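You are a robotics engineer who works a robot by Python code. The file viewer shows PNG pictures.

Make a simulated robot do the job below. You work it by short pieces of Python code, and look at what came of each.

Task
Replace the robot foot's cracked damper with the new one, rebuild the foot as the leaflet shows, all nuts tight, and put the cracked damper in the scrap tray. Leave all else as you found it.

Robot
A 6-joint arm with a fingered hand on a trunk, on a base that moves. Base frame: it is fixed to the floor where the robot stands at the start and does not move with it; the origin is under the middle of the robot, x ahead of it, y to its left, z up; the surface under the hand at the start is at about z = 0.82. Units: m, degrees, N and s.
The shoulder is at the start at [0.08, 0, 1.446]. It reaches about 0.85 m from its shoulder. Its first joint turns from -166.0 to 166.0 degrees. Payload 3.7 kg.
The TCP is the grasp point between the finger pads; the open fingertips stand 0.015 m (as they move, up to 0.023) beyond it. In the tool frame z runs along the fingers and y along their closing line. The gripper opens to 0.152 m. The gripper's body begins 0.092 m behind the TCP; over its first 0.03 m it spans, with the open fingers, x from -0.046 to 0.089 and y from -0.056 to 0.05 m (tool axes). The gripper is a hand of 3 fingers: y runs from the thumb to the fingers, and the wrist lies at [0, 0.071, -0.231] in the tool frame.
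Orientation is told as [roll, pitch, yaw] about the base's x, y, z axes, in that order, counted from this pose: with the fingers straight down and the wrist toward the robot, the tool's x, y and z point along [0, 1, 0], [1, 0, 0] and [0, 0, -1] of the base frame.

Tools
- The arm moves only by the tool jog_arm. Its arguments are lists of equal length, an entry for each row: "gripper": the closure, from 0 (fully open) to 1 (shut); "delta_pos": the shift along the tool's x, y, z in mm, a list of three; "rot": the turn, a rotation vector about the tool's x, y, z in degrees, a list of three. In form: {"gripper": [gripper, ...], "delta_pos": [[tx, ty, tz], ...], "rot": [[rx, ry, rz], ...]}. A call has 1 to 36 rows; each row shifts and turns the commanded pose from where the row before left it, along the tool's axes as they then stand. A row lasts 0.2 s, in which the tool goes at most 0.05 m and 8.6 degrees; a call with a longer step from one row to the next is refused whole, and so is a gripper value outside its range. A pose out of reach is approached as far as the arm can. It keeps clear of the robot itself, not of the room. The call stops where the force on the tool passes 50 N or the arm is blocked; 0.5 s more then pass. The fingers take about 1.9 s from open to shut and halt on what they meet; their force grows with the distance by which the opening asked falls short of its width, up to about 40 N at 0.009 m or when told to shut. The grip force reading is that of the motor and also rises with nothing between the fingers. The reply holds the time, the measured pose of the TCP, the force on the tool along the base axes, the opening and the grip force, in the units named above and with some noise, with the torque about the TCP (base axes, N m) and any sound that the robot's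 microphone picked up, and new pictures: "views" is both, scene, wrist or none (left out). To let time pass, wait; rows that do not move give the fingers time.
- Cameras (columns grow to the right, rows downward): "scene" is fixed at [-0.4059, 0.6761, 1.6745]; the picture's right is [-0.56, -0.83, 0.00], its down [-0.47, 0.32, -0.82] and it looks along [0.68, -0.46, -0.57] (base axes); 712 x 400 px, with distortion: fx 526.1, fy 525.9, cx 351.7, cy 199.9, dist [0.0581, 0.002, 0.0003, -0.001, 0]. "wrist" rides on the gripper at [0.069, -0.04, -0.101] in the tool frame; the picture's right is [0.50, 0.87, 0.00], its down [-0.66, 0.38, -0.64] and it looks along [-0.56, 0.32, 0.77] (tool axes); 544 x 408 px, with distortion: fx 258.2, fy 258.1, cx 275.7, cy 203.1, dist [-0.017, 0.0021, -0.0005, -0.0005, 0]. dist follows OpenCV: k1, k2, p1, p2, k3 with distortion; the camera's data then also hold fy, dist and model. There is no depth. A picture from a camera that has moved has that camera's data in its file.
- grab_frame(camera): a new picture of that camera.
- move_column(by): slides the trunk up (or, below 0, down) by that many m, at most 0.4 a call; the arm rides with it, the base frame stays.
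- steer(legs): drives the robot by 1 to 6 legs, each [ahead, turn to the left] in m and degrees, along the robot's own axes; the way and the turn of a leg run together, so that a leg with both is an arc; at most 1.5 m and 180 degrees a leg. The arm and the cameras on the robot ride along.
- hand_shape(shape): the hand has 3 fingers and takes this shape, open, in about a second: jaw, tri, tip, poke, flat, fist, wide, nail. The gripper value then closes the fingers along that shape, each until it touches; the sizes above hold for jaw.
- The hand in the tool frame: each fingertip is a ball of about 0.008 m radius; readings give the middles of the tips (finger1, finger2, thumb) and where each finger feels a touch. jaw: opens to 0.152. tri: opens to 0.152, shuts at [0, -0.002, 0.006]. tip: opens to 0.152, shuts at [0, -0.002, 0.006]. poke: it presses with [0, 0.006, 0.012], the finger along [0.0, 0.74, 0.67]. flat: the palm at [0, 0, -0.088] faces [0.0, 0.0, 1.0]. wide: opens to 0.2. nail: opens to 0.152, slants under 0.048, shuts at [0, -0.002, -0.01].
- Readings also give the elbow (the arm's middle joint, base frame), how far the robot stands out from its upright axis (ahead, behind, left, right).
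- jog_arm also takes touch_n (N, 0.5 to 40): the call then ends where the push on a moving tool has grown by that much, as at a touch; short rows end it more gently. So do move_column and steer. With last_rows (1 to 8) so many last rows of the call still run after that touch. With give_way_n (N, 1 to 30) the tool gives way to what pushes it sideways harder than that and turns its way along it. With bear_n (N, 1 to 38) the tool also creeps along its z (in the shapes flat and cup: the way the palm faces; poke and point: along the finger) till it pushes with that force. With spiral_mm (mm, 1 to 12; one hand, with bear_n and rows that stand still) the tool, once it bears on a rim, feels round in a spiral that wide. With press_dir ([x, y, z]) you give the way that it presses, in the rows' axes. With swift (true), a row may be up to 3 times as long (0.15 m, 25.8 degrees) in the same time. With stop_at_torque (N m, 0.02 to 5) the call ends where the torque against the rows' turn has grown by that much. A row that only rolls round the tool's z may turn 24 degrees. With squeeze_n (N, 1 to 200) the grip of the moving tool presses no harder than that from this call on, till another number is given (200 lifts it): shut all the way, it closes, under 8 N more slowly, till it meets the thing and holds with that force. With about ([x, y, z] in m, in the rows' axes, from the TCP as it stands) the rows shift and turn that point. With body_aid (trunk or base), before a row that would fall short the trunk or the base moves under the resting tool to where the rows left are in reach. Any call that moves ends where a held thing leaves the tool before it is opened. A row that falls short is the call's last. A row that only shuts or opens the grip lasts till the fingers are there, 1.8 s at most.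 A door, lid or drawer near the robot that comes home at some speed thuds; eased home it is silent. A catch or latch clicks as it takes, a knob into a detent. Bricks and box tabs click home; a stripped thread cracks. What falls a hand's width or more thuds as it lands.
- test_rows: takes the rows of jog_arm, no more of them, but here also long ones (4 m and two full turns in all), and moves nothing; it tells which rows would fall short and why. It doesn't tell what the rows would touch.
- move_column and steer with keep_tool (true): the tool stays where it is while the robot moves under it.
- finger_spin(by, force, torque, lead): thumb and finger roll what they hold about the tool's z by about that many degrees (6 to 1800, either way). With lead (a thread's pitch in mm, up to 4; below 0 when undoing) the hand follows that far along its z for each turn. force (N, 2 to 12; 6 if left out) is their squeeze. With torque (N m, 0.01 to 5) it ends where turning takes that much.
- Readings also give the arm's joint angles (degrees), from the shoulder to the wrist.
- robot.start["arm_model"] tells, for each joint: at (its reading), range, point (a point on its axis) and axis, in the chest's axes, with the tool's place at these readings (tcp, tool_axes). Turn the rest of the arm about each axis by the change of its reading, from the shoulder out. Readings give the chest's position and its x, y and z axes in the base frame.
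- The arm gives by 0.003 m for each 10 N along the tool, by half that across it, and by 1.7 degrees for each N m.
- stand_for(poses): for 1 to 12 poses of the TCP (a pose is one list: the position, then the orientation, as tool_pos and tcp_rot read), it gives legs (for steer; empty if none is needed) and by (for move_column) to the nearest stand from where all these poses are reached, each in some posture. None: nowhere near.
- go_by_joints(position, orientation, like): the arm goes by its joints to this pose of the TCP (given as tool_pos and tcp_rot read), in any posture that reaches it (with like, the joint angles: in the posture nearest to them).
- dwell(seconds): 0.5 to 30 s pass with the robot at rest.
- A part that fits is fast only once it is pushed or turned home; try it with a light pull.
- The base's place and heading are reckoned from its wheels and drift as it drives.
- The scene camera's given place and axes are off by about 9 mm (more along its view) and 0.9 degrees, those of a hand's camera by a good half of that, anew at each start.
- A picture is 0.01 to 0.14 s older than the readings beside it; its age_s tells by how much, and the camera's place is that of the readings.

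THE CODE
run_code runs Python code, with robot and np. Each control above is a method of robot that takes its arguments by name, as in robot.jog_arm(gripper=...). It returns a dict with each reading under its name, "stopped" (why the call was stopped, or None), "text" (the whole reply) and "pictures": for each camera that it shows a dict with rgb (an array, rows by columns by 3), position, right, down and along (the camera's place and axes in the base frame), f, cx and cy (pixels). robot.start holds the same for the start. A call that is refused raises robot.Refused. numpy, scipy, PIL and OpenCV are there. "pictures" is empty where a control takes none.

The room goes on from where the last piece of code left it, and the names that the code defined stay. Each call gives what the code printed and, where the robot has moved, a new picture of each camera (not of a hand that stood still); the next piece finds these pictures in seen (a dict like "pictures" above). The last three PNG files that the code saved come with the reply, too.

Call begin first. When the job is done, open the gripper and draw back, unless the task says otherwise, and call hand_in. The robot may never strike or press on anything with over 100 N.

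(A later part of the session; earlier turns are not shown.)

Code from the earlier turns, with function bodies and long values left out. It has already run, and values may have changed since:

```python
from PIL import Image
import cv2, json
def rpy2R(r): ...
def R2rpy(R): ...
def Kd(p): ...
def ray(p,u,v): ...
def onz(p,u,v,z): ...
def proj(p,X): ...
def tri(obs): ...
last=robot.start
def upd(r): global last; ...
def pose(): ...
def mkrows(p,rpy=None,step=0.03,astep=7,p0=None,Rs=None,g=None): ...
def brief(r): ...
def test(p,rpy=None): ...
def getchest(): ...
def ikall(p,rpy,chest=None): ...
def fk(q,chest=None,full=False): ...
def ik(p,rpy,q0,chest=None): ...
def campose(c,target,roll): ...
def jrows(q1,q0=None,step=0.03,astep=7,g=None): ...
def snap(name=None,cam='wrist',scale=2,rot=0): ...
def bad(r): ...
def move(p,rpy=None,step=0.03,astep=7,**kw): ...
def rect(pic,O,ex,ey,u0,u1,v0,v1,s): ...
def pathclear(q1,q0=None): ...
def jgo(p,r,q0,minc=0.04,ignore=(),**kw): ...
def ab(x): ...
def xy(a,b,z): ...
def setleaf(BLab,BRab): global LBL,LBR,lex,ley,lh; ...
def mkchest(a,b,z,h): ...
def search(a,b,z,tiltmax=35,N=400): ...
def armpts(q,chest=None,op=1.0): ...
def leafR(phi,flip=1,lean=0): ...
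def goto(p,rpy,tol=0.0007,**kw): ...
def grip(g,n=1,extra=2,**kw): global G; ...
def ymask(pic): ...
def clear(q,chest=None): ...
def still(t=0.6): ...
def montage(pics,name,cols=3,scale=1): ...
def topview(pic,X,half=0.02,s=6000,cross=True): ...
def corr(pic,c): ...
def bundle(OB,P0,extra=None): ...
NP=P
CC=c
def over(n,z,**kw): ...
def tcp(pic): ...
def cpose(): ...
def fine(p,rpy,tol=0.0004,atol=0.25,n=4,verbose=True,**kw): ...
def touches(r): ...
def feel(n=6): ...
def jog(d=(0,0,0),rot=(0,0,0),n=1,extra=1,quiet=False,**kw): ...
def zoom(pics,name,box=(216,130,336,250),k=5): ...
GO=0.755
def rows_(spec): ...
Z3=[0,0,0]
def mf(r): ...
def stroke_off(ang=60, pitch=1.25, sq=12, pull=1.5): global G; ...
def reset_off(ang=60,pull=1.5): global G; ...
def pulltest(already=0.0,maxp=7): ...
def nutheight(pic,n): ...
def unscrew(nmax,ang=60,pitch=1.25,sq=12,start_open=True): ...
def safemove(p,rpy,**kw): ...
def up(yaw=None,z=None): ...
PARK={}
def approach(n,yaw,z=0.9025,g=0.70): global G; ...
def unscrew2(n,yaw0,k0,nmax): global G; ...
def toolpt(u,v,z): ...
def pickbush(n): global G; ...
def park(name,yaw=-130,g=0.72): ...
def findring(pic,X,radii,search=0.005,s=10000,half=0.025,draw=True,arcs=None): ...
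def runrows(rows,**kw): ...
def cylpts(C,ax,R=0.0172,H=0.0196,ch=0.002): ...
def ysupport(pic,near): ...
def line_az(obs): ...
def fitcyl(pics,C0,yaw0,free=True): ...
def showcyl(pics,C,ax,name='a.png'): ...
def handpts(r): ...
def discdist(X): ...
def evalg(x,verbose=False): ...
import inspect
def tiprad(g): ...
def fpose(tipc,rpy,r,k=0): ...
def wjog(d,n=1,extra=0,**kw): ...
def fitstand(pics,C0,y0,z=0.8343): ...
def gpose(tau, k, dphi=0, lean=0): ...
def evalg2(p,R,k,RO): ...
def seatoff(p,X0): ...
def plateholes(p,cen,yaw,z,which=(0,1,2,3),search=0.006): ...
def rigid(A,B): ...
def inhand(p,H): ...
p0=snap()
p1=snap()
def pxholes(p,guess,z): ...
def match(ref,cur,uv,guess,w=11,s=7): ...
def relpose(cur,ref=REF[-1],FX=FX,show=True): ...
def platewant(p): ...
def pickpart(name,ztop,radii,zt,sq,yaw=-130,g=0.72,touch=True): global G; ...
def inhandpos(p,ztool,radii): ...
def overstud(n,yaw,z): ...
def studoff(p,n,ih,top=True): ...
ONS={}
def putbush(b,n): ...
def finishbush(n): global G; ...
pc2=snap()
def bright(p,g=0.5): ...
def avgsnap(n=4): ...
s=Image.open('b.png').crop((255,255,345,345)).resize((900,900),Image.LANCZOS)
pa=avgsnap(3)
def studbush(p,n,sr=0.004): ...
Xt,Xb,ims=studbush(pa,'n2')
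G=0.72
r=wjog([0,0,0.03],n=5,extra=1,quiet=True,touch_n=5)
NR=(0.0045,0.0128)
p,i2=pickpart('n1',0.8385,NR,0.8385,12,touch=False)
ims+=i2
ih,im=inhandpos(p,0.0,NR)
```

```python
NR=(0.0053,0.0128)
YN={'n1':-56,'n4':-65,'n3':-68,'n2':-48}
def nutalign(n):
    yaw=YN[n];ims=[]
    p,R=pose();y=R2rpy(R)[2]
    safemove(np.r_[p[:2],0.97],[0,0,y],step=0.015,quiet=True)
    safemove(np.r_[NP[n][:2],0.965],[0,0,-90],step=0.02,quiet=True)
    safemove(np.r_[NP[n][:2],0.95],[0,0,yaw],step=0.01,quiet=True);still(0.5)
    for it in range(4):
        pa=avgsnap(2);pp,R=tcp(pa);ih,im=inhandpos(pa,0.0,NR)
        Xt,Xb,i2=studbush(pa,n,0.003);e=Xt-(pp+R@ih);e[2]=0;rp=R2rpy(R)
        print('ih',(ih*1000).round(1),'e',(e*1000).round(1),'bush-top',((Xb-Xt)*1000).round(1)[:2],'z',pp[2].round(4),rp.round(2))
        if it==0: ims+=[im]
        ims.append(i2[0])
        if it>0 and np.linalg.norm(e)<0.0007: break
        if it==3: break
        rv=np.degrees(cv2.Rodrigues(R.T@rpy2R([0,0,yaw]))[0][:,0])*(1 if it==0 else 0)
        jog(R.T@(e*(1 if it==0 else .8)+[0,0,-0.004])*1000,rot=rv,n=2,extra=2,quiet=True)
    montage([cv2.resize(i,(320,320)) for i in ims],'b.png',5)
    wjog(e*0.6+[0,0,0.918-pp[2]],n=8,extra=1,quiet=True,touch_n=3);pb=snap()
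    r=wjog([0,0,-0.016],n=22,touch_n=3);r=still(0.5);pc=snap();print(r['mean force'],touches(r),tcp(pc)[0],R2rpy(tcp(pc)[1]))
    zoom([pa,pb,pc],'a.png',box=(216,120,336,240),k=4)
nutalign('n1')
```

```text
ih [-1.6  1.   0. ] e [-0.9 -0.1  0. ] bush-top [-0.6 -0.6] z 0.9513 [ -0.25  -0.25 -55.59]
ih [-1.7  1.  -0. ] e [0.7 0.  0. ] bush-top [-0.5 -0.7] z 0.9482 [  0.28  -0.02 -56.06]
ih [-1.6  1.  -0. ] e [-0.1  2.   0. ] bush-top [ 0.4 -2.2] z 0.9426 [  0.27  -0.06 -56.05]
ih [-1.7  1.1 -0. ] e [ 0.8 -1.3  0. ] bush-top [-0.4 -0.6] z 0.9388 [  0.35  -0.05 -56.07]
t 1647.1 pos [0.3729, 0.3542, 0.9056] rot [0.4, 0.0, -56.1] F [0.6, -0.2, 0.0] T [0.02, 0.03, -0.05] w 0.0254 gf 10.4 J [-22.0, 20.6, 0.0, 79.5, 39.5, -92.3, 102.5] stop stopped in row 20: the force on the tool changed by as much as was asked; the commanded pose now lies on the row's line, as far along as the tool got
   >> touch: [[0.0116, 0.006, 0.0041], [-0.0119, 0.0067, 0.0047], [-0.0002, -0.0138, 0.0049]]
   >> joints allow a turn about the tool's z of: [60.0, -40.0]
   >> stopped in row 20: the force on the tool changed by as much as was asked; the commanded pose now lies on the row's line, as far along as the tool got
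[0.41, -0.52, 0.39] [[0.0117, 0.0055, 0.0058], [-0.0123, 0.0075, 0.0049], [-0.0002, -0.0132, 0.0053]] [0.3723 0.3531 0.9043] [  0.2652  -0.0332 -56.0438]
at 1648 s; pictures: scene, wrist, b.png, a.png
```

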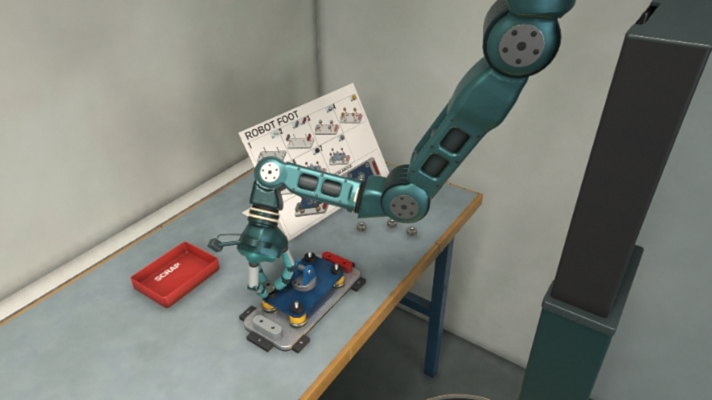

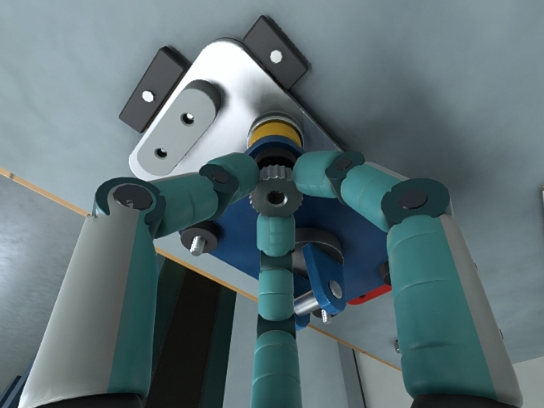

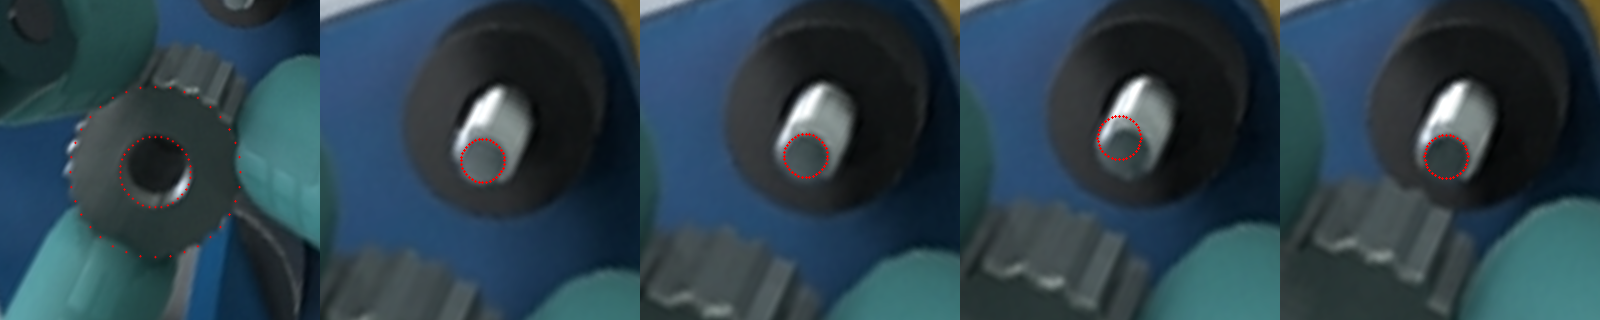

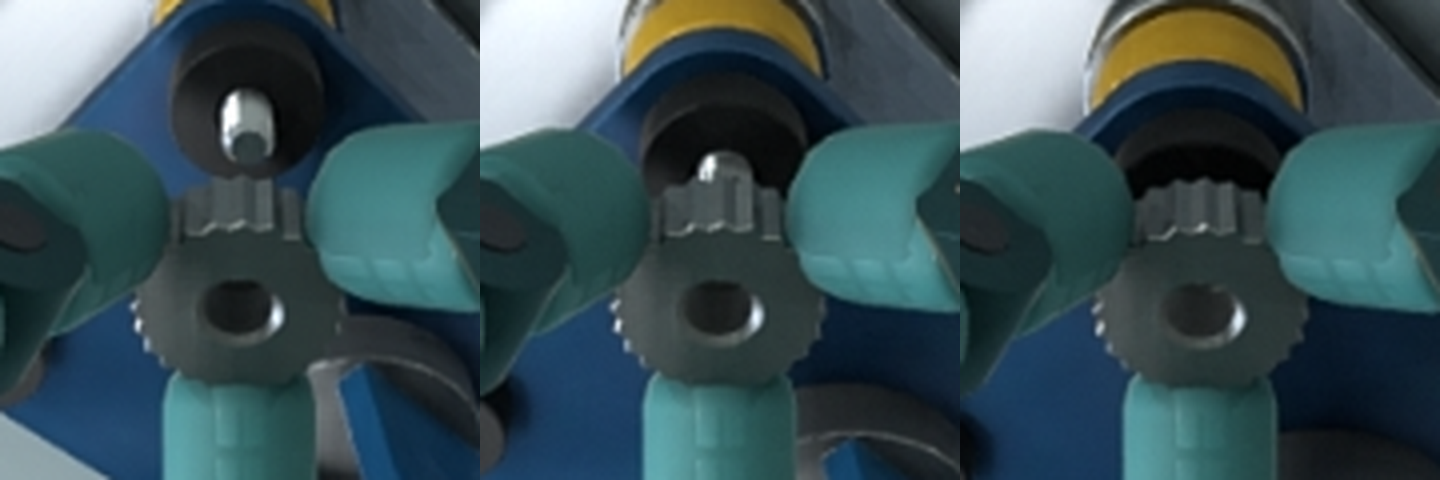

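```python
SC={'n1':np.array([0.3723,0.3533])}
def stroke_on(ang=60,sq=12,bear=None,closed=False,pull=0):
    global G
    G=1.0
    if not closed: runrows(rows_([(1,Z3,Z3)]*2),quiet=True,squeeze_n=sq)
    kw=dict(bear_n=bear) if bear else dict(stop_at_torque=0.15)
    r=runrows(rows_([(1,[0,0,ang/360/4],[0,0,ang/4])]*4+[(1,Z3,Z3)]*2),quiet=True,**kw)
    return r
def reset_on(ang=60,dz=0):
    global G
    G=GO
    return runrows(rows_([(GO,Z3,Z3),(GO,[0,0,dz],Z3)]+[(GO,Z3,[0,0,-ang/3])]*3+[(GO,Z3,Z3)]),quiet=True)
def rep(k,r): print(k,'z',r['tool_pos'][2],'yaw',r['tcp_rot'][2],'F',np.round(r.get('mean force',r['force']),1),'Tz',r['ft_torque'][2],'w',r['width'],(r['stopped'] or '')[:50],[l for l in r['text'].split('\n') if 'sound' in l or 'hear' in l])
pics=[snap()]
r=stroke_on(bear=3,closed=True);rep(1,r);pics.append(snap())
for k in (2,3):
    reset_on();pics.append(snap());r=stroke_on(bear=3);rep(k,r);pics.append(snap())
zoom(pics,'a.png',box=(216,130,336,240),k=4)
```

```text
1 z 0.9034 yaw -116.1 F [ 0.6 -3.3  2.9] Tz 0.02 w 0.026  []
2 z 0.902 yaw -116.5 F [ 1.8 -2.2  2.7] Tz 0.07 w 0.0222  []
3 z 0.8968 yaw -116.0 F [2.5 1.2 2.7] Tz 0.02 w 0.0228  []
at 1662 s; pictures: scene, wrist, a.png
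```

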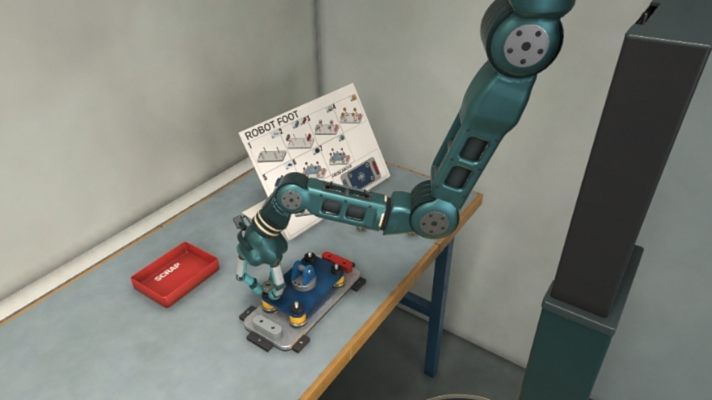

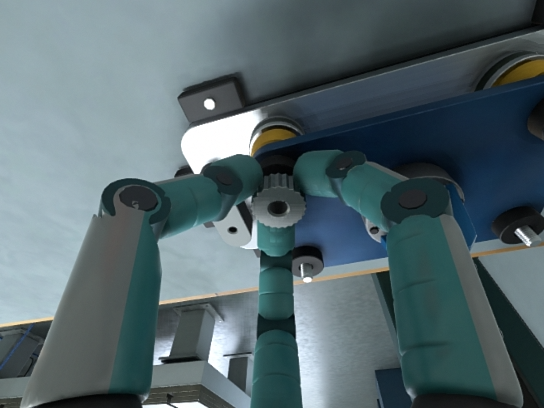

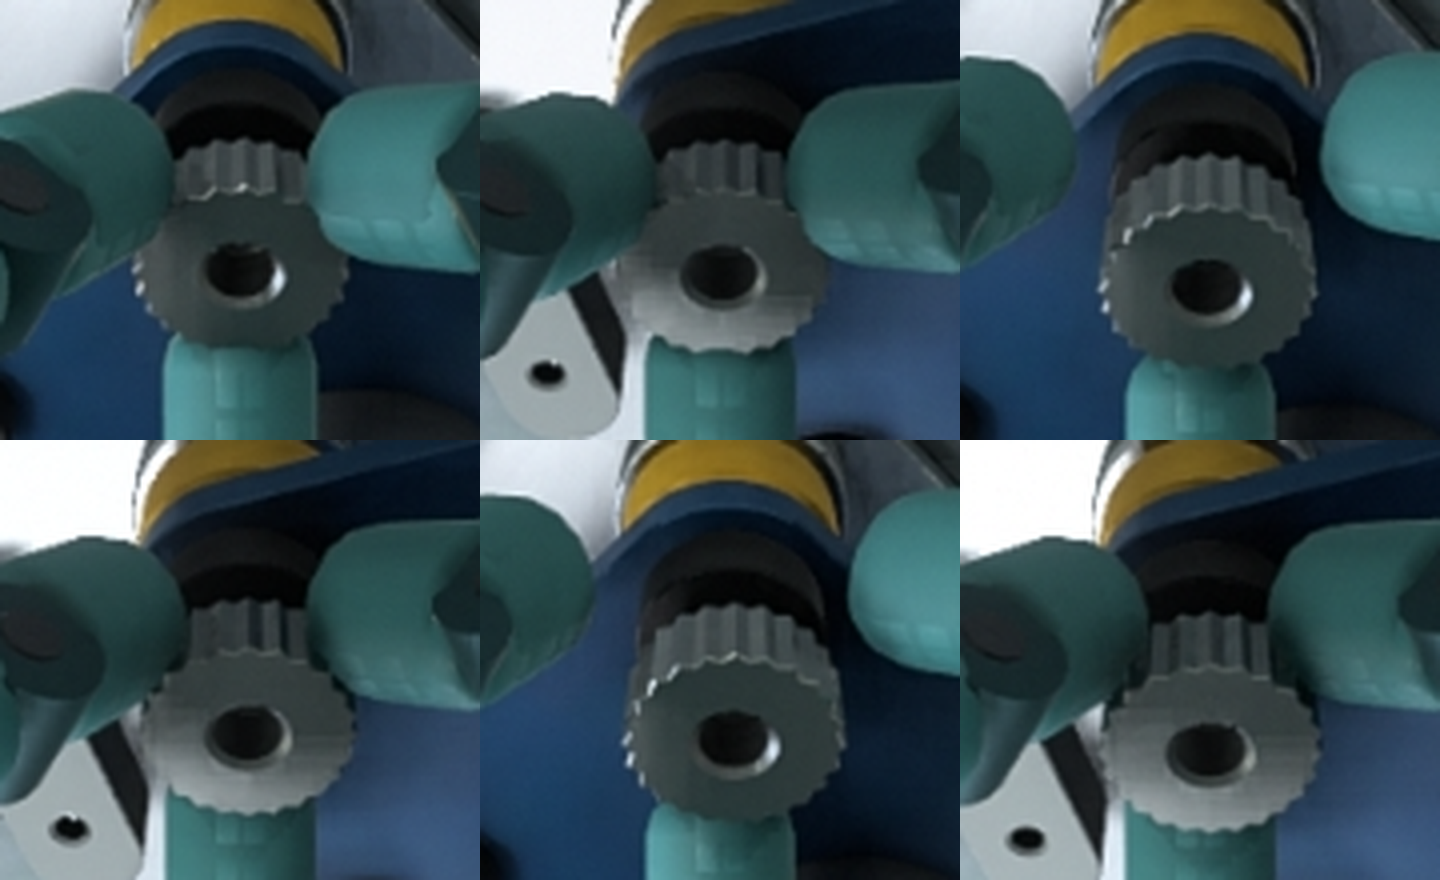

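```python
def reset_to(n,z,yaw,gain=0.6):
    global G
    G=GO
    r=runrows(rows_([(GO,Z3,Z3)]*2),quiet=True)
    pp,R=pose();e=np.r_[SC[n]-pp[:2],z-pp[2]];e[:2]*=gain
    if abs(e[2])<0.0015: e[2]*=gain
    rows=mkrows(pp+e,[0,0,yaw],0.01,21,p0=pp,Rs=R)
    for k in rows: rows[k]=rows[k]+[GO if k=='gripper' else [0,0,0]]
    return runrows(rows,quiet=True)
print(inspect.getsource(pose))
r=reset_to('n1',0.9062,-56);brief(r);p0=snap()
G=1.0;r=runrows(rows_([(1,Z3,Z3)]*3),quiet=True,squeeze_n=12);print(mf(r),r['width'])
print(pulltest(0,4));p1=snap();brief(last)
zoom([p0,p1],'a.png',box=(216,130,336,240),k=4)
```

```text
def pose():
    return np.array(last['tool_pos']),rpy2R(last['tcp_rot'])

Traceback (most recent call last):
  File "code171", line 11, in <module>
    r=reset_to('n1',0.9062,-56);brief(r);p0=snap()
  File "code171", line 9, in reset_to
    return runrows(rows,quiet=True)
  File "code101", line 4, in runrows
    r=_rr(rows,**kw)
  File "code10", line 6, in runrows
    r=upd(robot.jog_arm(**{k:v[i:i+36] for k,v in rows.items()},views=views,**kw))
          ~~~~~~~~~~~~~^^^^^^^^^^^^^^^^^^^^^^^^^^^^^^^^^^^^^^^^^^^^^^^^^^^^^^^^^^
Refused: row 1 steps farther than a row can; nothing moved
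at 1663 s; pictures: scene, wrist
```

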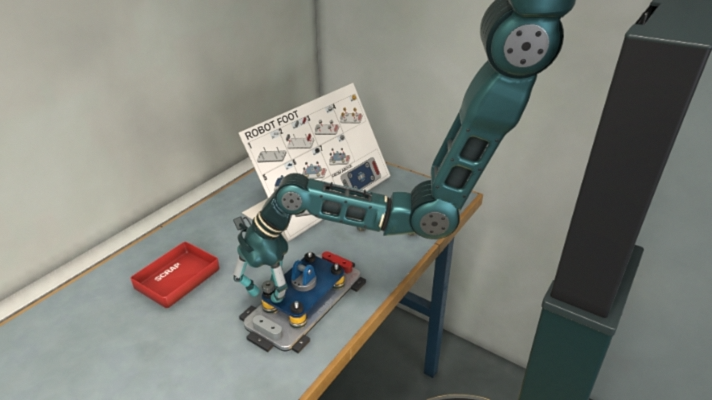

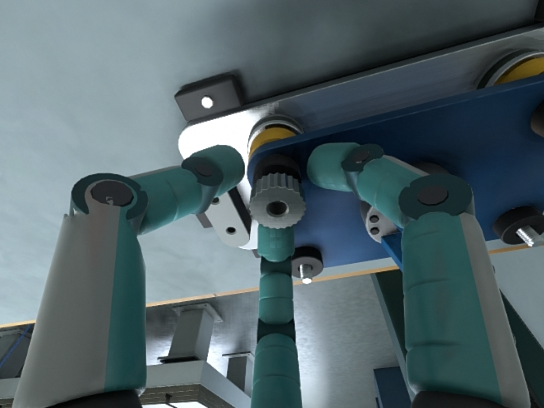

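```python
def reset_to(n,z,yaw,gain=0.6):
    global G
    G=GO
    r=runrows(rows_([(GO,Z3,Z3)]*2),quiet=True)
    pp,R=pose();e=np.r_[SC[n]-pp[:2],z-pp[2]];e[:2]*=gain
    if abs(e[2])<0.0015: e[2]*=gain
    rp=R2rpy(R);tilt=np.degrees(cv2.Rodrigues(R.T@rpy2R([0,0,rp[2]]))[0][:,0])*gain
    dy=-(yaw-rp[2]);m=max(1,int(np.ceil(abs(dy)/22)))
    return runrows(rows_([(GO,(R.T@e*1000).tolist(),tilt.tolist())]+[(GO,Z3,[0,0,dy/m])]*m+[(GO,Z3,Z3)]),quiet=True)
r=reset_to('n1',0.9062,-56);brief(r);p0=snap()
G=1.0;r=runrows(rows_([(1,Z3,Z3)]*3),quiet=True,squeeze_n=12);print(mf(r),r['width'])
print(pulltest(0,4));p1=snap();brief(last)
zoom([p0,p1],'a.png',box=(216,130,336,240),k=4)
```

```text
t 1665.7 pos [0.3701, 0.3534, 0.9058] rot [0.3, 0.2, -56.0] F [-0.3, -0.3, 0.2] T [0.01, 0.01, -0.04] w 0.0373 gf 0.0 J [-22.0, 20.3, 0.0, 80.1, 39.8, -92.6, 102.6] stop None
   >> joints allow a turn about the tool's z of: [60.0, -40.0]
[-0.07 -0.3   0.15] 0.0219
(False, 3.5, array([-0.55, -0.5 , -8.47]))
t 1669.8 pos [0.3712, 0.3539, 0.9065] rot [0.0, 0.1, -56.1] F [-0.7, -1.0, -8.9] T [-0.03, 0.02, -0.02] w 0.0219 gf 12.0 J [-22.0, 20.5, 0.0, 80.2, 39.7, -92.9, 103.1] stop None
   >> mean force: [-0.55, -0.5, -8.47]
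   >> touch: [[0.0122, 0.0074, 0.0057], [-0.011, 0.0057, 0.0062], [0.0007, -0.0124, 0.0058]]
   >> joints allow a turn about the tool's z of: [60.0, -40.0]
at 1670 s; pictures: scene, wrist, a.png
```

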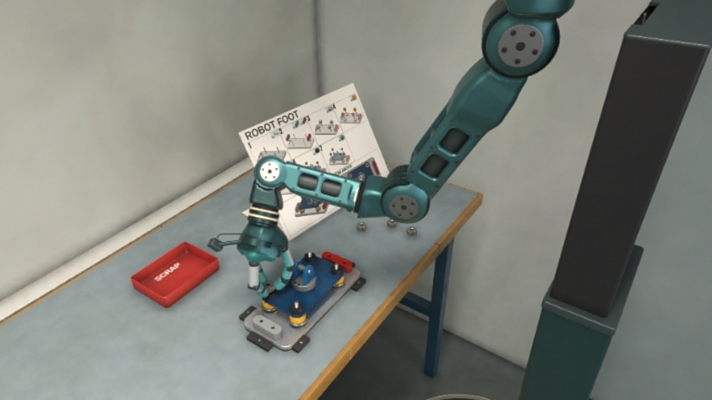

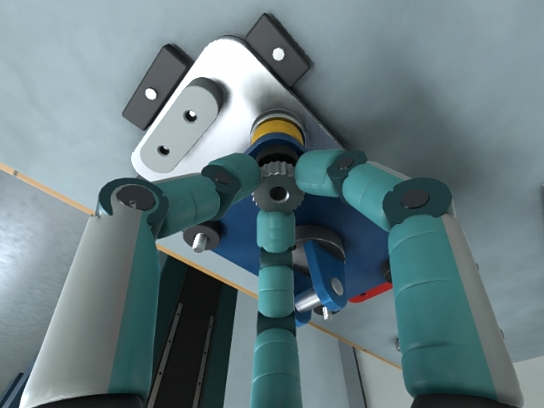

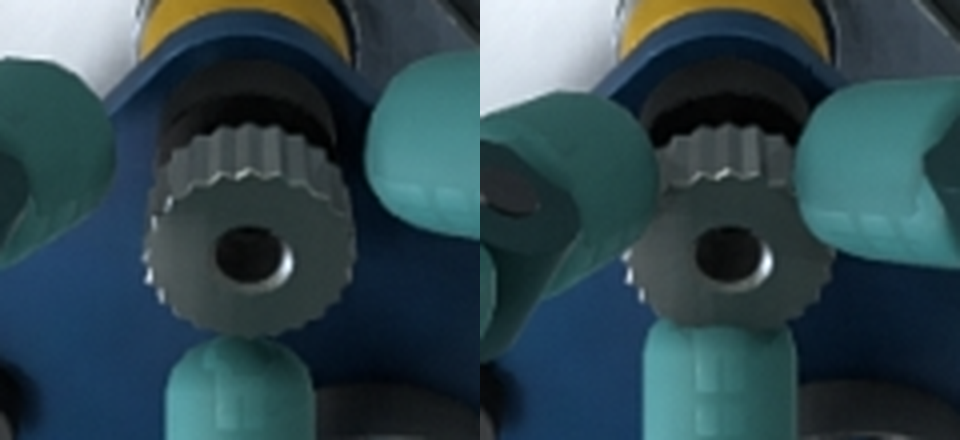

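```python
jog((0,0,3.0),quiet=True)
KK={'n1':3}
def rundown(n,nmax):
    for i in range(nmax):
        r=stroke_on(closed=(G==1.0));KK[n]+=1;k=KK[n];rep(k,r)
        st=r['stopped']
        reset_to(n,max(0.9020,0.9056-k/6*0.001),YN[n])
        if st: return True
    return False
rundown('n1',16)
```

```text
4 z 0.9069 yaw -116.0 F [1.6 0.5 0.2] Tz 0.02 w 0.0224  []
5 z 0.9068 yaw -116.1 F [1.2 1.4 0. ] Tz 0.0 w 0.0208  []
6 z 0.9041 yaw -116.2 F [1.3 1.7 0.1] Tz 0.01 w 0.0206  []
7 z 0.9045 yaw -116.1 F [-1.2  2.9  0.1] Tz 0.01 w 0.0186  []
8 z 0.9051 yaw -116.4 F [-1.5  2.7  0. ] Tz 0.0 w 0.0209  []
9 z 0.9054 yaw -115.9 F [ 1.  -1.8  0.2] Tz 0.04 w 0.0239  []
10 z 0.9046 yaw -116.2 F [ 2.1 -1.3  0.5] Tz 0.01 w 0.0203  []
11 z 0.9019 yaw -116.2 F [0.5 2.6 0.2] Tz -0.04 w 0.02  []
12 z 0.9038 yaw -116.4 F [-1.3  2.6  0.2] Tz 0.02 w 0.0227  []
13 z 0.9029 yaw -116.1 F [-2.1  1.9  0.4] Tz 0.03 w 0.0207  []
14 z 0.9015 yaw -116.3 F [1.9 2.6 0.1] Tz 0.0 w 0.0197  []
15 z 0.9026 yaw -115.9 F [ 1.5 -1.1  0.1] Tz 0.02 w 0.0219  []
16 z 0.9025 yaw -115.9 F [1.  1.5 0.2] Tz 0.01 w 0.023  []
17 z 0.9024 yaw -115.9 F [-0.5  0.1 -0.2] Tz 0.05 w 0.0201  []
18 z 0.9039 yaw -116.2 F [ 0.5  2.5 -0. ] Tz 0.03 w 0.0192  []
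19 z 0.9007 yaw -116.2 F [-2.5 -1.5  0.1] Tz 0.05 w 0.0223  []
at 1761 s; pictures: scene, wrist
```

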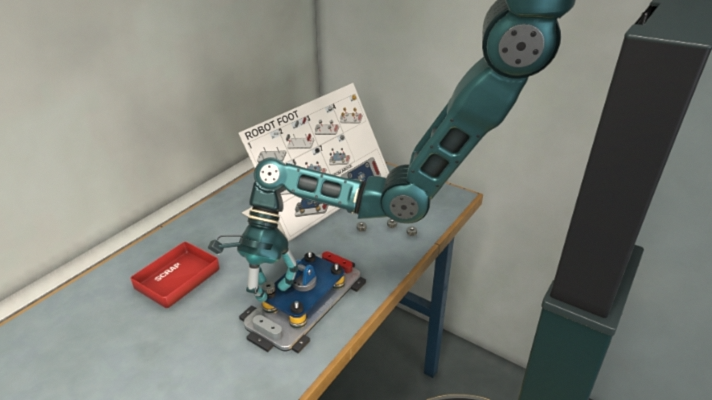

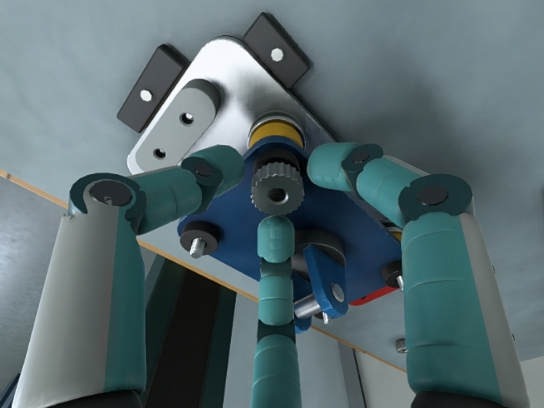

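```python
def tz(n=5):
    v=[still(0.5)['ft_torque'][2]]
    for i in range(n-1): v.append(upd(robot.dwell(seconds=0.5))['ft_torque'][2])
    return round(float(np.mean(v)),3)
for i in range(8):
    r=stroke_on();KK['n1']+=1;rep(KK['n1'],r);t=tz(3);print('   held Tz',t)
    st=r['stopped']
    reset_to('n1',0.9020,YN['n1'])
    if st or t>0.09: break
```

```text
20 z 0.9019 yaw -116.2 F [-0.2 -0.1  0.2] Tz 0.03 w 0.022  []
   held Tz 0.033
21 z 0.901 yaw -116.2 F [-0.8  0.  -0.2] Tz 0.05 w 0.0213  []
   held Tz 0.037
22 z 0.9028 yaw -115.9 F [1.6 1.5 0.4] Tz 0.02 w 0.0206  []
   held Tz 0.047
23 z 0.9006 yaw -116.0 F [-0.  -0.6 -0.2] Tz 0.12 w 0.021  []
   held Tz 0.153
at 1791 s; pictures: scene, wrist
```

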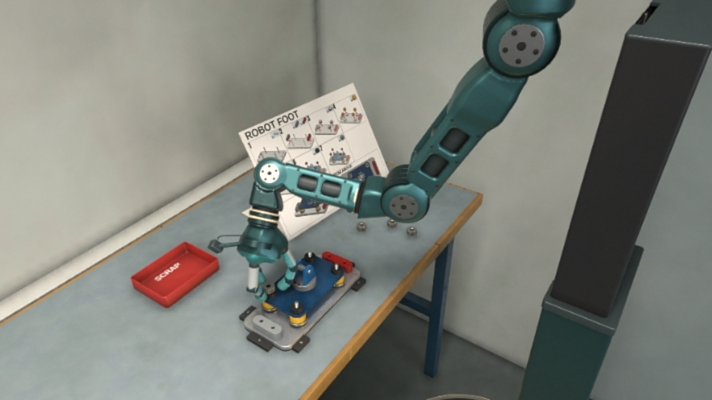

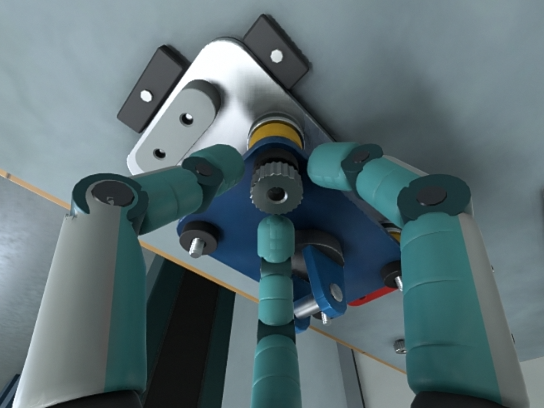

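```python
def leave():
    global G
    G=0.73;wjog([0,0,0.035],n=5,extra=0,quiet=True,touch_n=5);p,R=pose()
    safemove(np.r_[p[:2],0.965],[0,0,-85],quiet=True)
def nutalign(n):
    yaw=YN[n];ims=[]
    p,R=pose();y=R2rpy(R)[2]
    safemove(np.r_[p[:2],0.97],[0,0,y],step=0.015,quiet=True)
    safemove(np.r_[NP[n][:2],0.965],[0,0,-90],step=0.02,quiet=True)
    safemove(np.r_[NP[n][:2],0.95],[0,0,yaw],step=0.01,quiet=True);still(0.5)
    for it in range(4):
        pa=avgsnap(2);pp,R=tcp(pa);ih,im=inhandpos(pa,0.0,NR)
        Xt,Xb,i2=studbush(pa,n,0.003);Xb=Xb+R@[0.0007,-0.0004,0]
        Xs=(Xt+Xb)/2 if np.linalg.norm((Xb-Xt)[:2])<0.0012 else Xb
        e=Xs-(pp+R@ih);e[2]=0;rp=R2rpy(R)
        print('ih',(ih*1000).round(1),'e',(e*1000).round(1),'bush-top',((Xb-Xt)*1000).round(1)[:2],'z',pp[2].round(4),rp.round(2))
        if it==0: ims+=[im]
        ims+=i2
        if it>0 and np.linalg.norm(e)<0.0009: break
        if it==3: break
        rv=np.degrees(cv2.Rodrigues(R.T@rpy2R([0,0,yaw]))[0][:,0])*(1 if it==0 else 0)
        jog(R.T@(e*(1 if it==0 else .8)+[0,0,-0.004])*1000,rot=rv,n=2,extra=2,quiet=True)
    montage([cv2.resize(i,(300,300)) for i in ims],'b.png',5)
    wjog(e*0.6+[0,0,0.918-pp[2]],n=8,extra=1,quiet=True,touch_n=3);pb=snap()
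    r=wjog([0,0,-0.016],n=22,touch_n=3);r=still(0.5);pc=snap();print(r['mean force'],touches(r),tcp(pc)[0],R2rpy(tcp(pc)[1]))
    SC[n]=(tcp(pc)[0][:2]+np.array(r['tool_pos'][:2]))/2
    zoom([pa,pb,pc],'a.png',box=(216,120,336,240),k=4)
leave()
p,i2=pickpart('n3',0.8385,NR,0.8385,12,touch=False)
nutalign('n3')
```

```text
found [-3.125   0.3125  0.    ]
off [  1.4  -0.9 -12.8]
t 1805.5 pos [0.3963, -0.0781, 0.84] rot [0.1, 0.2, -130.1] F [-0.2, 0.0, -0.6] T [-0.01, 0.01, 0.01] w 0.0242 gf 12.1 J [50.7, -1.6, 0.0, 95.0, 39.6, -86.5, 99.4] stop None
   >> mean force: [0.19, 0.1, 0.13]
   >> touch: [[0.0114, 0.0078, 0.005], [-0.0107, 0.0072, 0.0042], [-0.0003, -0.0128, 0.0053]]
   >> joints allow a turn about the tool's z of: [60.0, -50.0]
[[0.012, 0.0074, 0.0054], [-0.0105, 0.0069, 0.0055], [-0.0004, -0.0117, 0.0055]] 0.0242
ih [-0.2  0.9 -0. ] e [ 0.9 -0.   0. ] bush-top [-0.1 -0.1] z 0.9482 [ -0.43   0.13 -67.89]
ih [-0.2  0.9 -0. ] e [ 0.5 -0.3  0. ] bush-top [0.1 0.1] z 0.9453 [  0.31  -0.05 -67.94]
t 1821.4 pos [0.3464, 0.1968, 0.9068] rot [0.4, 0.0, -67.9] F [1.1, 0.1, 0.3] T [-0.01, -0.02, 0.01] w 0.0239 gf 12.2 J [-3.0, -0.2, 0.0, 108.1, 41.2, -102.7, 102.3] stop stopped in row 19: the force on the tool changed by as much as was asked; the commanded pose now lies on the row's line, as far along as the tool got
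   >> touch: [[0.0117, 0.0072, 0.0047], [-0.011, 0.0071, 0.0045], [-0.0005, -0.0116, 0.005]]
   >> joints allow a turn about the tool's z of: [70.0, -20.0]
   >> stopped in row 19: the force on the tool changed by as much as was asked; the commanded pose now lies on the row's line, as far along as the tool got
[-0.62, -1.17, 0.36] [[0.012, 0.0074, 0.0055], [-0.011, 0.0069, 0.0041], [-0.0002, -0.0119, 0.0044]] [0.3465 0.1976 0.9071] [  0.2485   0.0615 -67.986 ]
at 1822 s; pictures: scene, wrist, b.png, a.png
```

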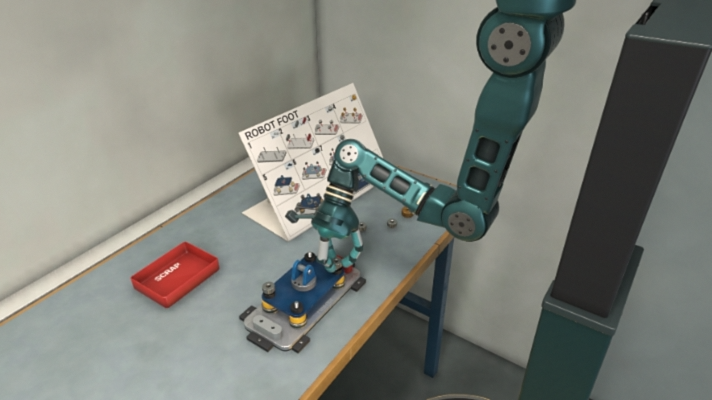

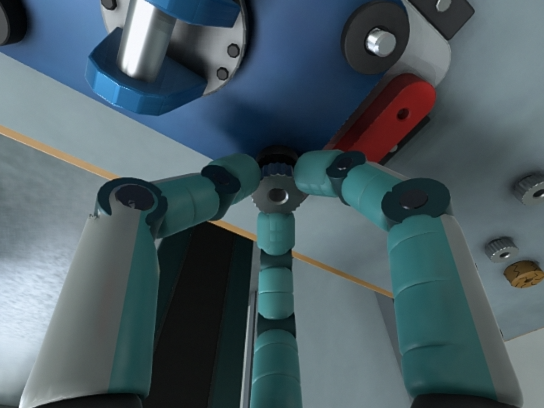

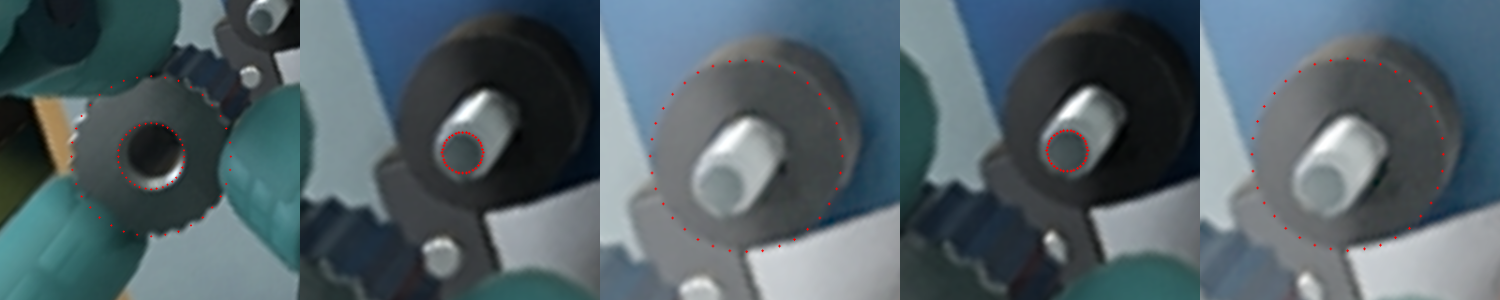

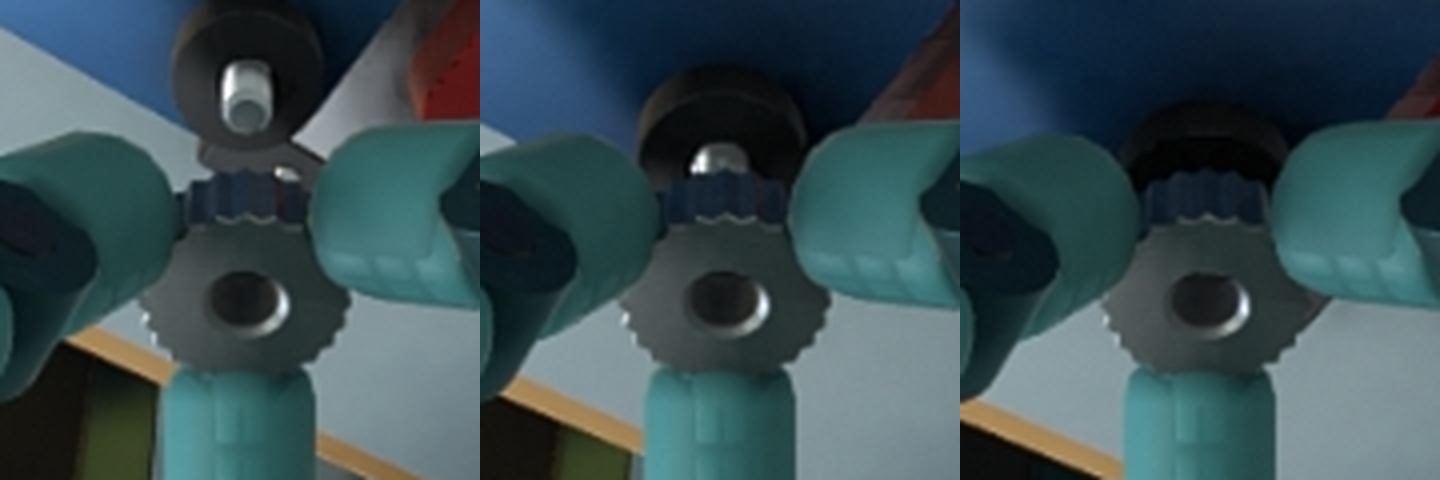

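```python
def startnut(n):
    global G
    r=stroke_on(bear=2.5,closed=True);KK[n]=1;rep(1,r)
    reset_to(n,0.9062,YN[n])
    r=stroke_on(bear=2.5);KK[n]=2;rep(2,r)
    reset_to(n,0.9055,YN[n])
    G=1.0;runrows(rows_([(1,Z3,Z3)]*3),quiet=True,squeeze_n=12)
    free,tot,f=pulltest(0,5);print('pull',free,tot,f)
    jog((0,0,tot-0.5),quiet=True)
    return not free
ok=startnut('n3');assert ok
rundown('n3',15)
```

```text
1 z 0.9051 yaw -128.2 F [-0.5 -0.2  2. ] Tz -0.02 w 0.0235  []
2 z 0.9055 yaw -127.9 F [ 3.2 -0.6  2.3] Tz 0.04 w 0.0234  []
pull False 1.75 [-1.84  1.29 -3.53]
3 z 0.9036 yaw -128.1 F [3.1 1.4 0. ] Tz 0.0 w 0.0189  []
4 z 0.906 yaw -128.3 F [ 3.8 -0.5 -0.1] Tz 0.02 w 0.0222  []
5 z 0.9041 yaw -128.2 F [ 0.6 -0.4  0. ] Tz 0.02 w 0.0224  []
6 z 0.9035 yaw -128.1 F [2.7 0.3 0.2] Tz 0.05 w 0.0208  []
7 z 0.9042 yaw -128.2 F [ 2.2 -1.7 -0.5] Tz 0.04 w 0.0224  []
8 z 0.9043 yaw -128.2 F [ 3.3 -0.5 -0.1] Tz -0.02 w 0.023  []
9 z 0.9065 yaw -128.4 F [ 2.1 -1.8  0.2] Tz 0.02 w 0.0235  []
10 z 0.9031 yaw -128.0 F [2.6 0.6 0.1] Tz 0.01 w 0.0221  []
11 z 0.9025 yaw -128.1 F [ 3.  -0.6  0.2] Tz 0.04 w 0.0231  []
12 z 0.9038 yaw -128.2 F [2.8 0.5 0.2] Tz 0.06 w 0.021  []
13 z 0.9027 yaw -127.9 F [-1.2 -1.9 -0.1] Tz 0.03 w 0.0214  []
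14 z 0.9043 yaw -128.1 F [ 1.6  1.4 -0. ] Tz 0.02 w 0.0238  []
15 z 0.9029 yaw -128.3 F [3.  0.2 0.3] Tz 0.05 w 0.0211  []
16 z 0.9012 yaw -128.1 F [ 1.9  1.6 -0.1] Tz 0.01 w 0.0225  []
17 z 0.9012 yaw -128.3 F [ 2.2 -1.5 -0.1] Tz 0.02 w 0.0219  []
at 1921 s; pictures: scene, wrist
```

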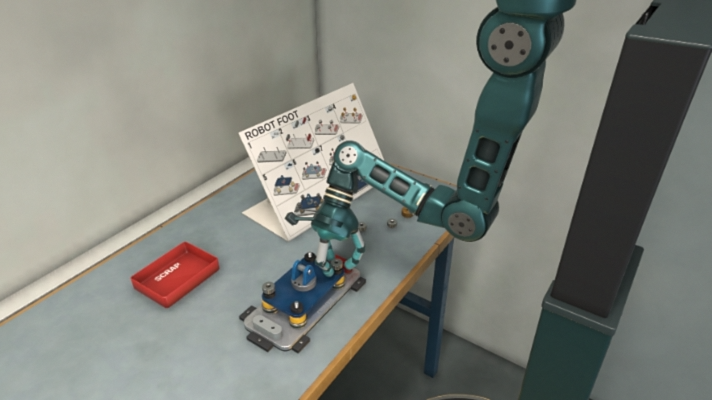

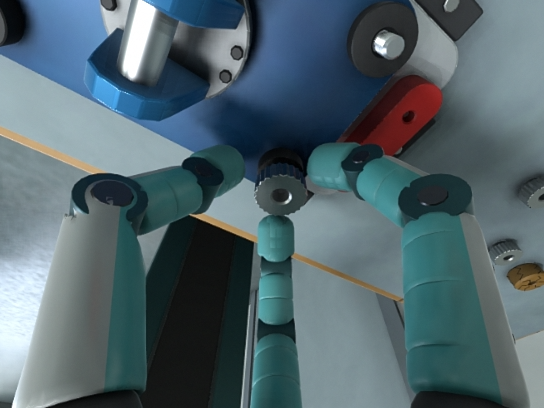

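```python
SC['n3']=SC['n3']+[0.0008,-0.0004]
def snug(n,nmax=10):
    for i in range(nmax):
        r=stroke_on(closed=(G==1.0));KK[n]+=1;rep(KK[n],r);st=r['stopped'];t=0
        if KK[n]>=21 or st: t=tz(3);print('   held Tz',t)
        reset_to(n,0.9020,YN[n])
        if st or t>0.09: return True
    return False
assert snug('n3')
leave()
p,i2=pickpart('n4',0.8385,NR,0.838,12,touch=False)
nutalign('n4')
```

```text
18 z 0.9034 yaw -128.0 F [ 1.5 -2.1 -0.1] Tz 0.07 w 0.0208  []
19 z 0.9019 yaw -127.9 F [-0.5  0.1  0.1] Tz 0.03 w 0.0234  []
20 z 0.9018 yaw -128.0 F [ 0.4 -4.2 -0.2] Tz 0.03 w 0.0221  []
21 z 0.9016 yaw -128.0 F [ 0.  -1.   0.1] Tz 0.03 w 0.0238  []
   held Tz 0.047
22 z 0.903 yaw -128.1 F [ 0.4 -3.1  0.2] Tz 0.07 w 0.0241  []
   held Tz 0.097
found [-0.75   -4.1875  0.    ]
off [  0.3  -1.2 -13.1]
t 1968.3 pos [0.4915, 0.0169, 0.8383] rot [0.2, 0.1, -129.7] F [0.7, 0.3, -0.4] T [0.01, -0.03, 0.02] w 0.025 gf 8.7 J [28.7, 8.4, 0.0, 82.8, 35.5, -71.4, 115.4] stop None
   >> mean force: [0.01, 0.1, 0.04]
   >> touch: [[0.0125, 0.0077, 0.0054], [-0.0108, 0.007, 0.0052], [-0.0004, -0.0126, 0.0051]]
   >> joints allow a turn about the tool's z of: [40.0, -100.0]
[[0.012, 0.007, 0.005], [-0.0112, 0.0066, 0.0052], [-0.0003, -0.0131, 0.0045]] 0.025
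ih [-0.3  0.7  0. ] e [ 0.3 -1.2  0. ] bush-top [ 0.7 -1.6] z 0.9499 [ -0.04  -0.02 -65.12]
ih [-0.5  0.7 -0. ] e [ 0.6 -0.4  0. ] bush-top [-0.1  0. ] z 0.9465 [  0.08   0.04 -64.65]
t 1984.4 pos [0.4193, 0.2216, 0.9061] rot [0.0, 0.1, -64.7] F [0.4, 0.4, -0.4] T [0.01, 0.01, -0.03] w 0.0252 gf 10.5 J [-2.2, 13.2, 0.0, 90.8, 41.2, -102.6, 96.8] stop stopped in row 19: the force on the tool changed by as much as was asked; the commanded pose now lies on the row's line, as far along as the tool got
   >> touch: [[0.0115, 0.0068, 0.0047], [-0.0107, 0.0061, 0.0055], [-0.0006, -0.0122, 0.0047]]
   >> joints allow a turn about the tool's z of: [70.0, -20.0]
   >> stopped in row 19: the force on the tool changed by as much as was asked; the commanded pose now lies on the row's line, as far along as the tool got
[0.79, -0.68, -0.11] [[0.0119, 0.0075, 0.0054], [-0.0107, 0.0065, 0.0046], [0.0005, -0.0133, 0.0051]] [0.418  0.221  0.9067] [  0.0274   0.0078 -64.6235]
at 1985 s; pictures: scene, wrist, b.png, a.png
```

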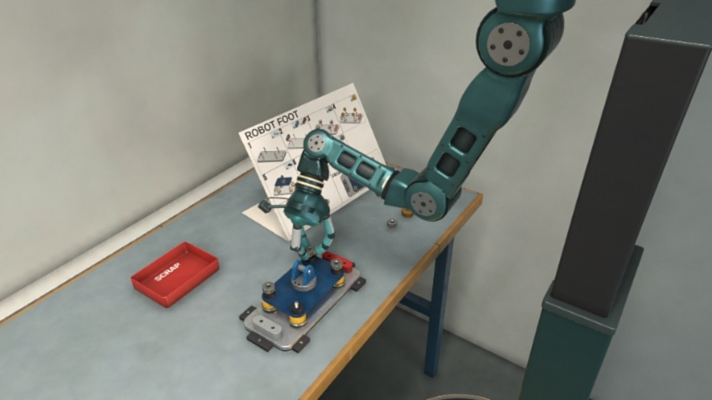

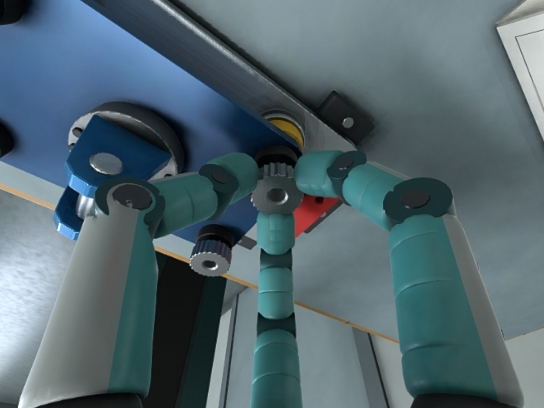

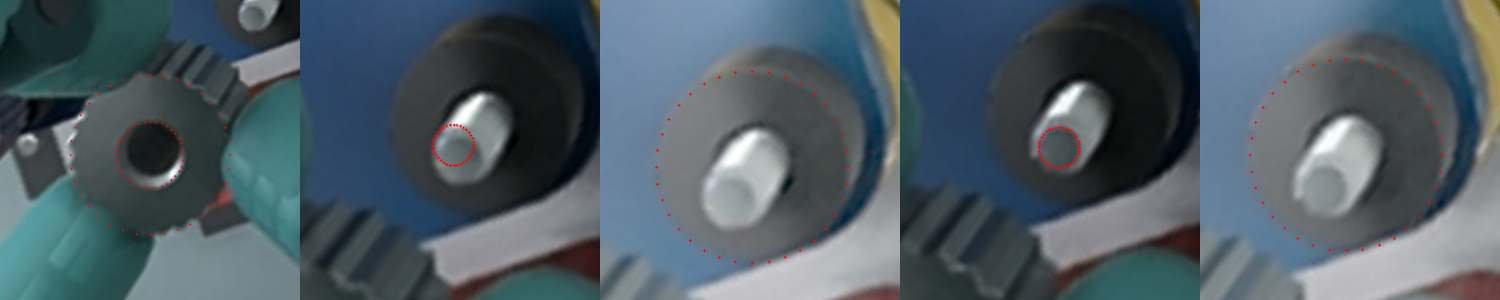

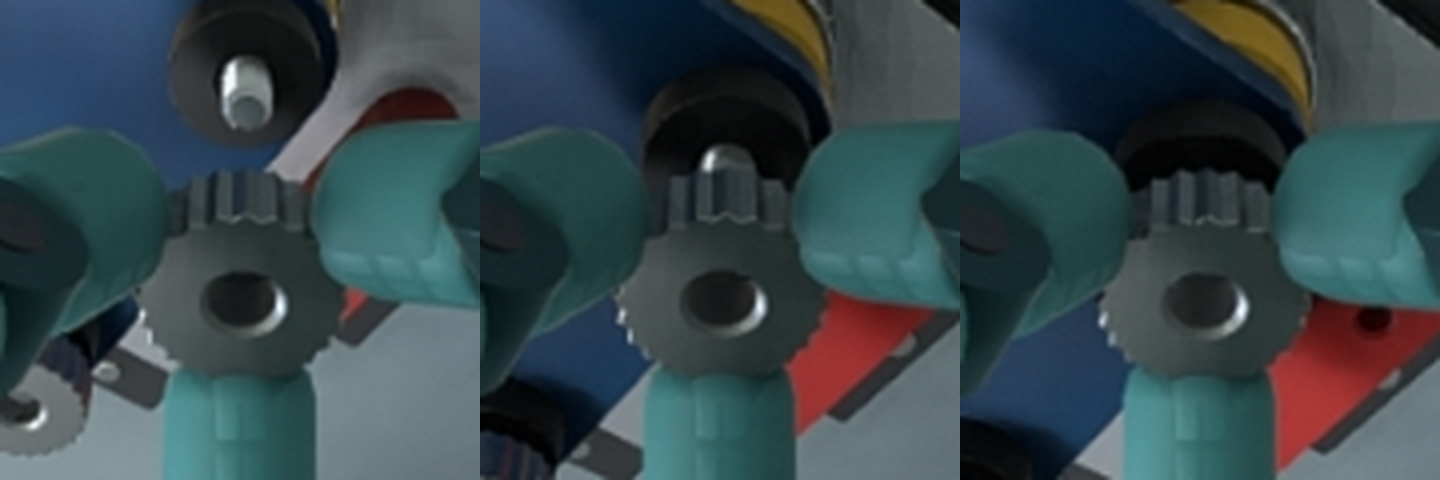

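```python
SC['n4']=SC['n4']+[0.0005,-0.0003]
ok=startnut('n4');assert ok
rundown('n4',15)
```

```text
1 z 0.9056 yaw -124.7 F [ 1.5 -0.   2.1] Tz 0.03 w 0.0256  []
2 z 0.9058 yaw -125.2 F [-0.7 -0.6  3.3] Tz 0.0 w 0.0224  []
pull False 1.75 [-0.22  0.44 -4.25]
3 z 0.9034 yaw -125.0 F [-1.2 -0.2 -0.8] Tz -0.01 w 0.0225  []
4 z 0.906 yaw -125.3 F [-0.8 -0.3  0.1] Tz 0.01 w 0.0188  []
5 z 0.9056 yaw -124.9 F [-2.2 -1.4 -0. ] Tz 0.06 w 0.021  []
6 z 0.9031 yaw -125.1 F [1.1 1.5 0.2] Tz 0.01 w 0.0221  []
7 z 0.9035 yaw -125.0 F [-0.7  0.6  0.2] Tz 0.03 w 0.0209  []
8 z 0.9045 yaw -125.2 F [-2.5  2.  -0.1] Tz 0.04 w 0.0203  []
9 z 0.9039 yaw -125.1 F [-2.2 -1.8 -0.1] Tz 0.02 w 0.0233  []
10 z 0.9052 yaw -125.1 F [-0.7  0.5  0.3] Tz 0.05 w 0.0236  []
11 z 0.9026 yaw -125.2 F [-2.1  1.8 -0.2] Tz 0.04 w 0.0214  []
12 z 0.9039 yaw -125.2 F [-2.   1.8 -0.3] Tz 0.02 w 0.0207  []
13 z 0.9025 yaw -124.8 F [ 1.   2.  -0.1] Tz 0.04 w 0.0205  []
14 z 0.9035 yaw -125.5 F [-0.1  0.2  0.1] Tz 0.05 w 0.0243  []
15 z 0.9036 yaw -125.2 F [-1.9 -1.7  0.2] Tz 0.01 w 0.024  []
16 z 0.901 yaw -125.1 F [-3.7 -0.7  0. ] Tz 0.07 w 0.0231  []
17 z 0.9053 yaw -124.9 F [-0.8 -0.7 -0.4] Tz 0.04 w 0.0211  []
at 2085 s; pictures: scene, wrist
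```

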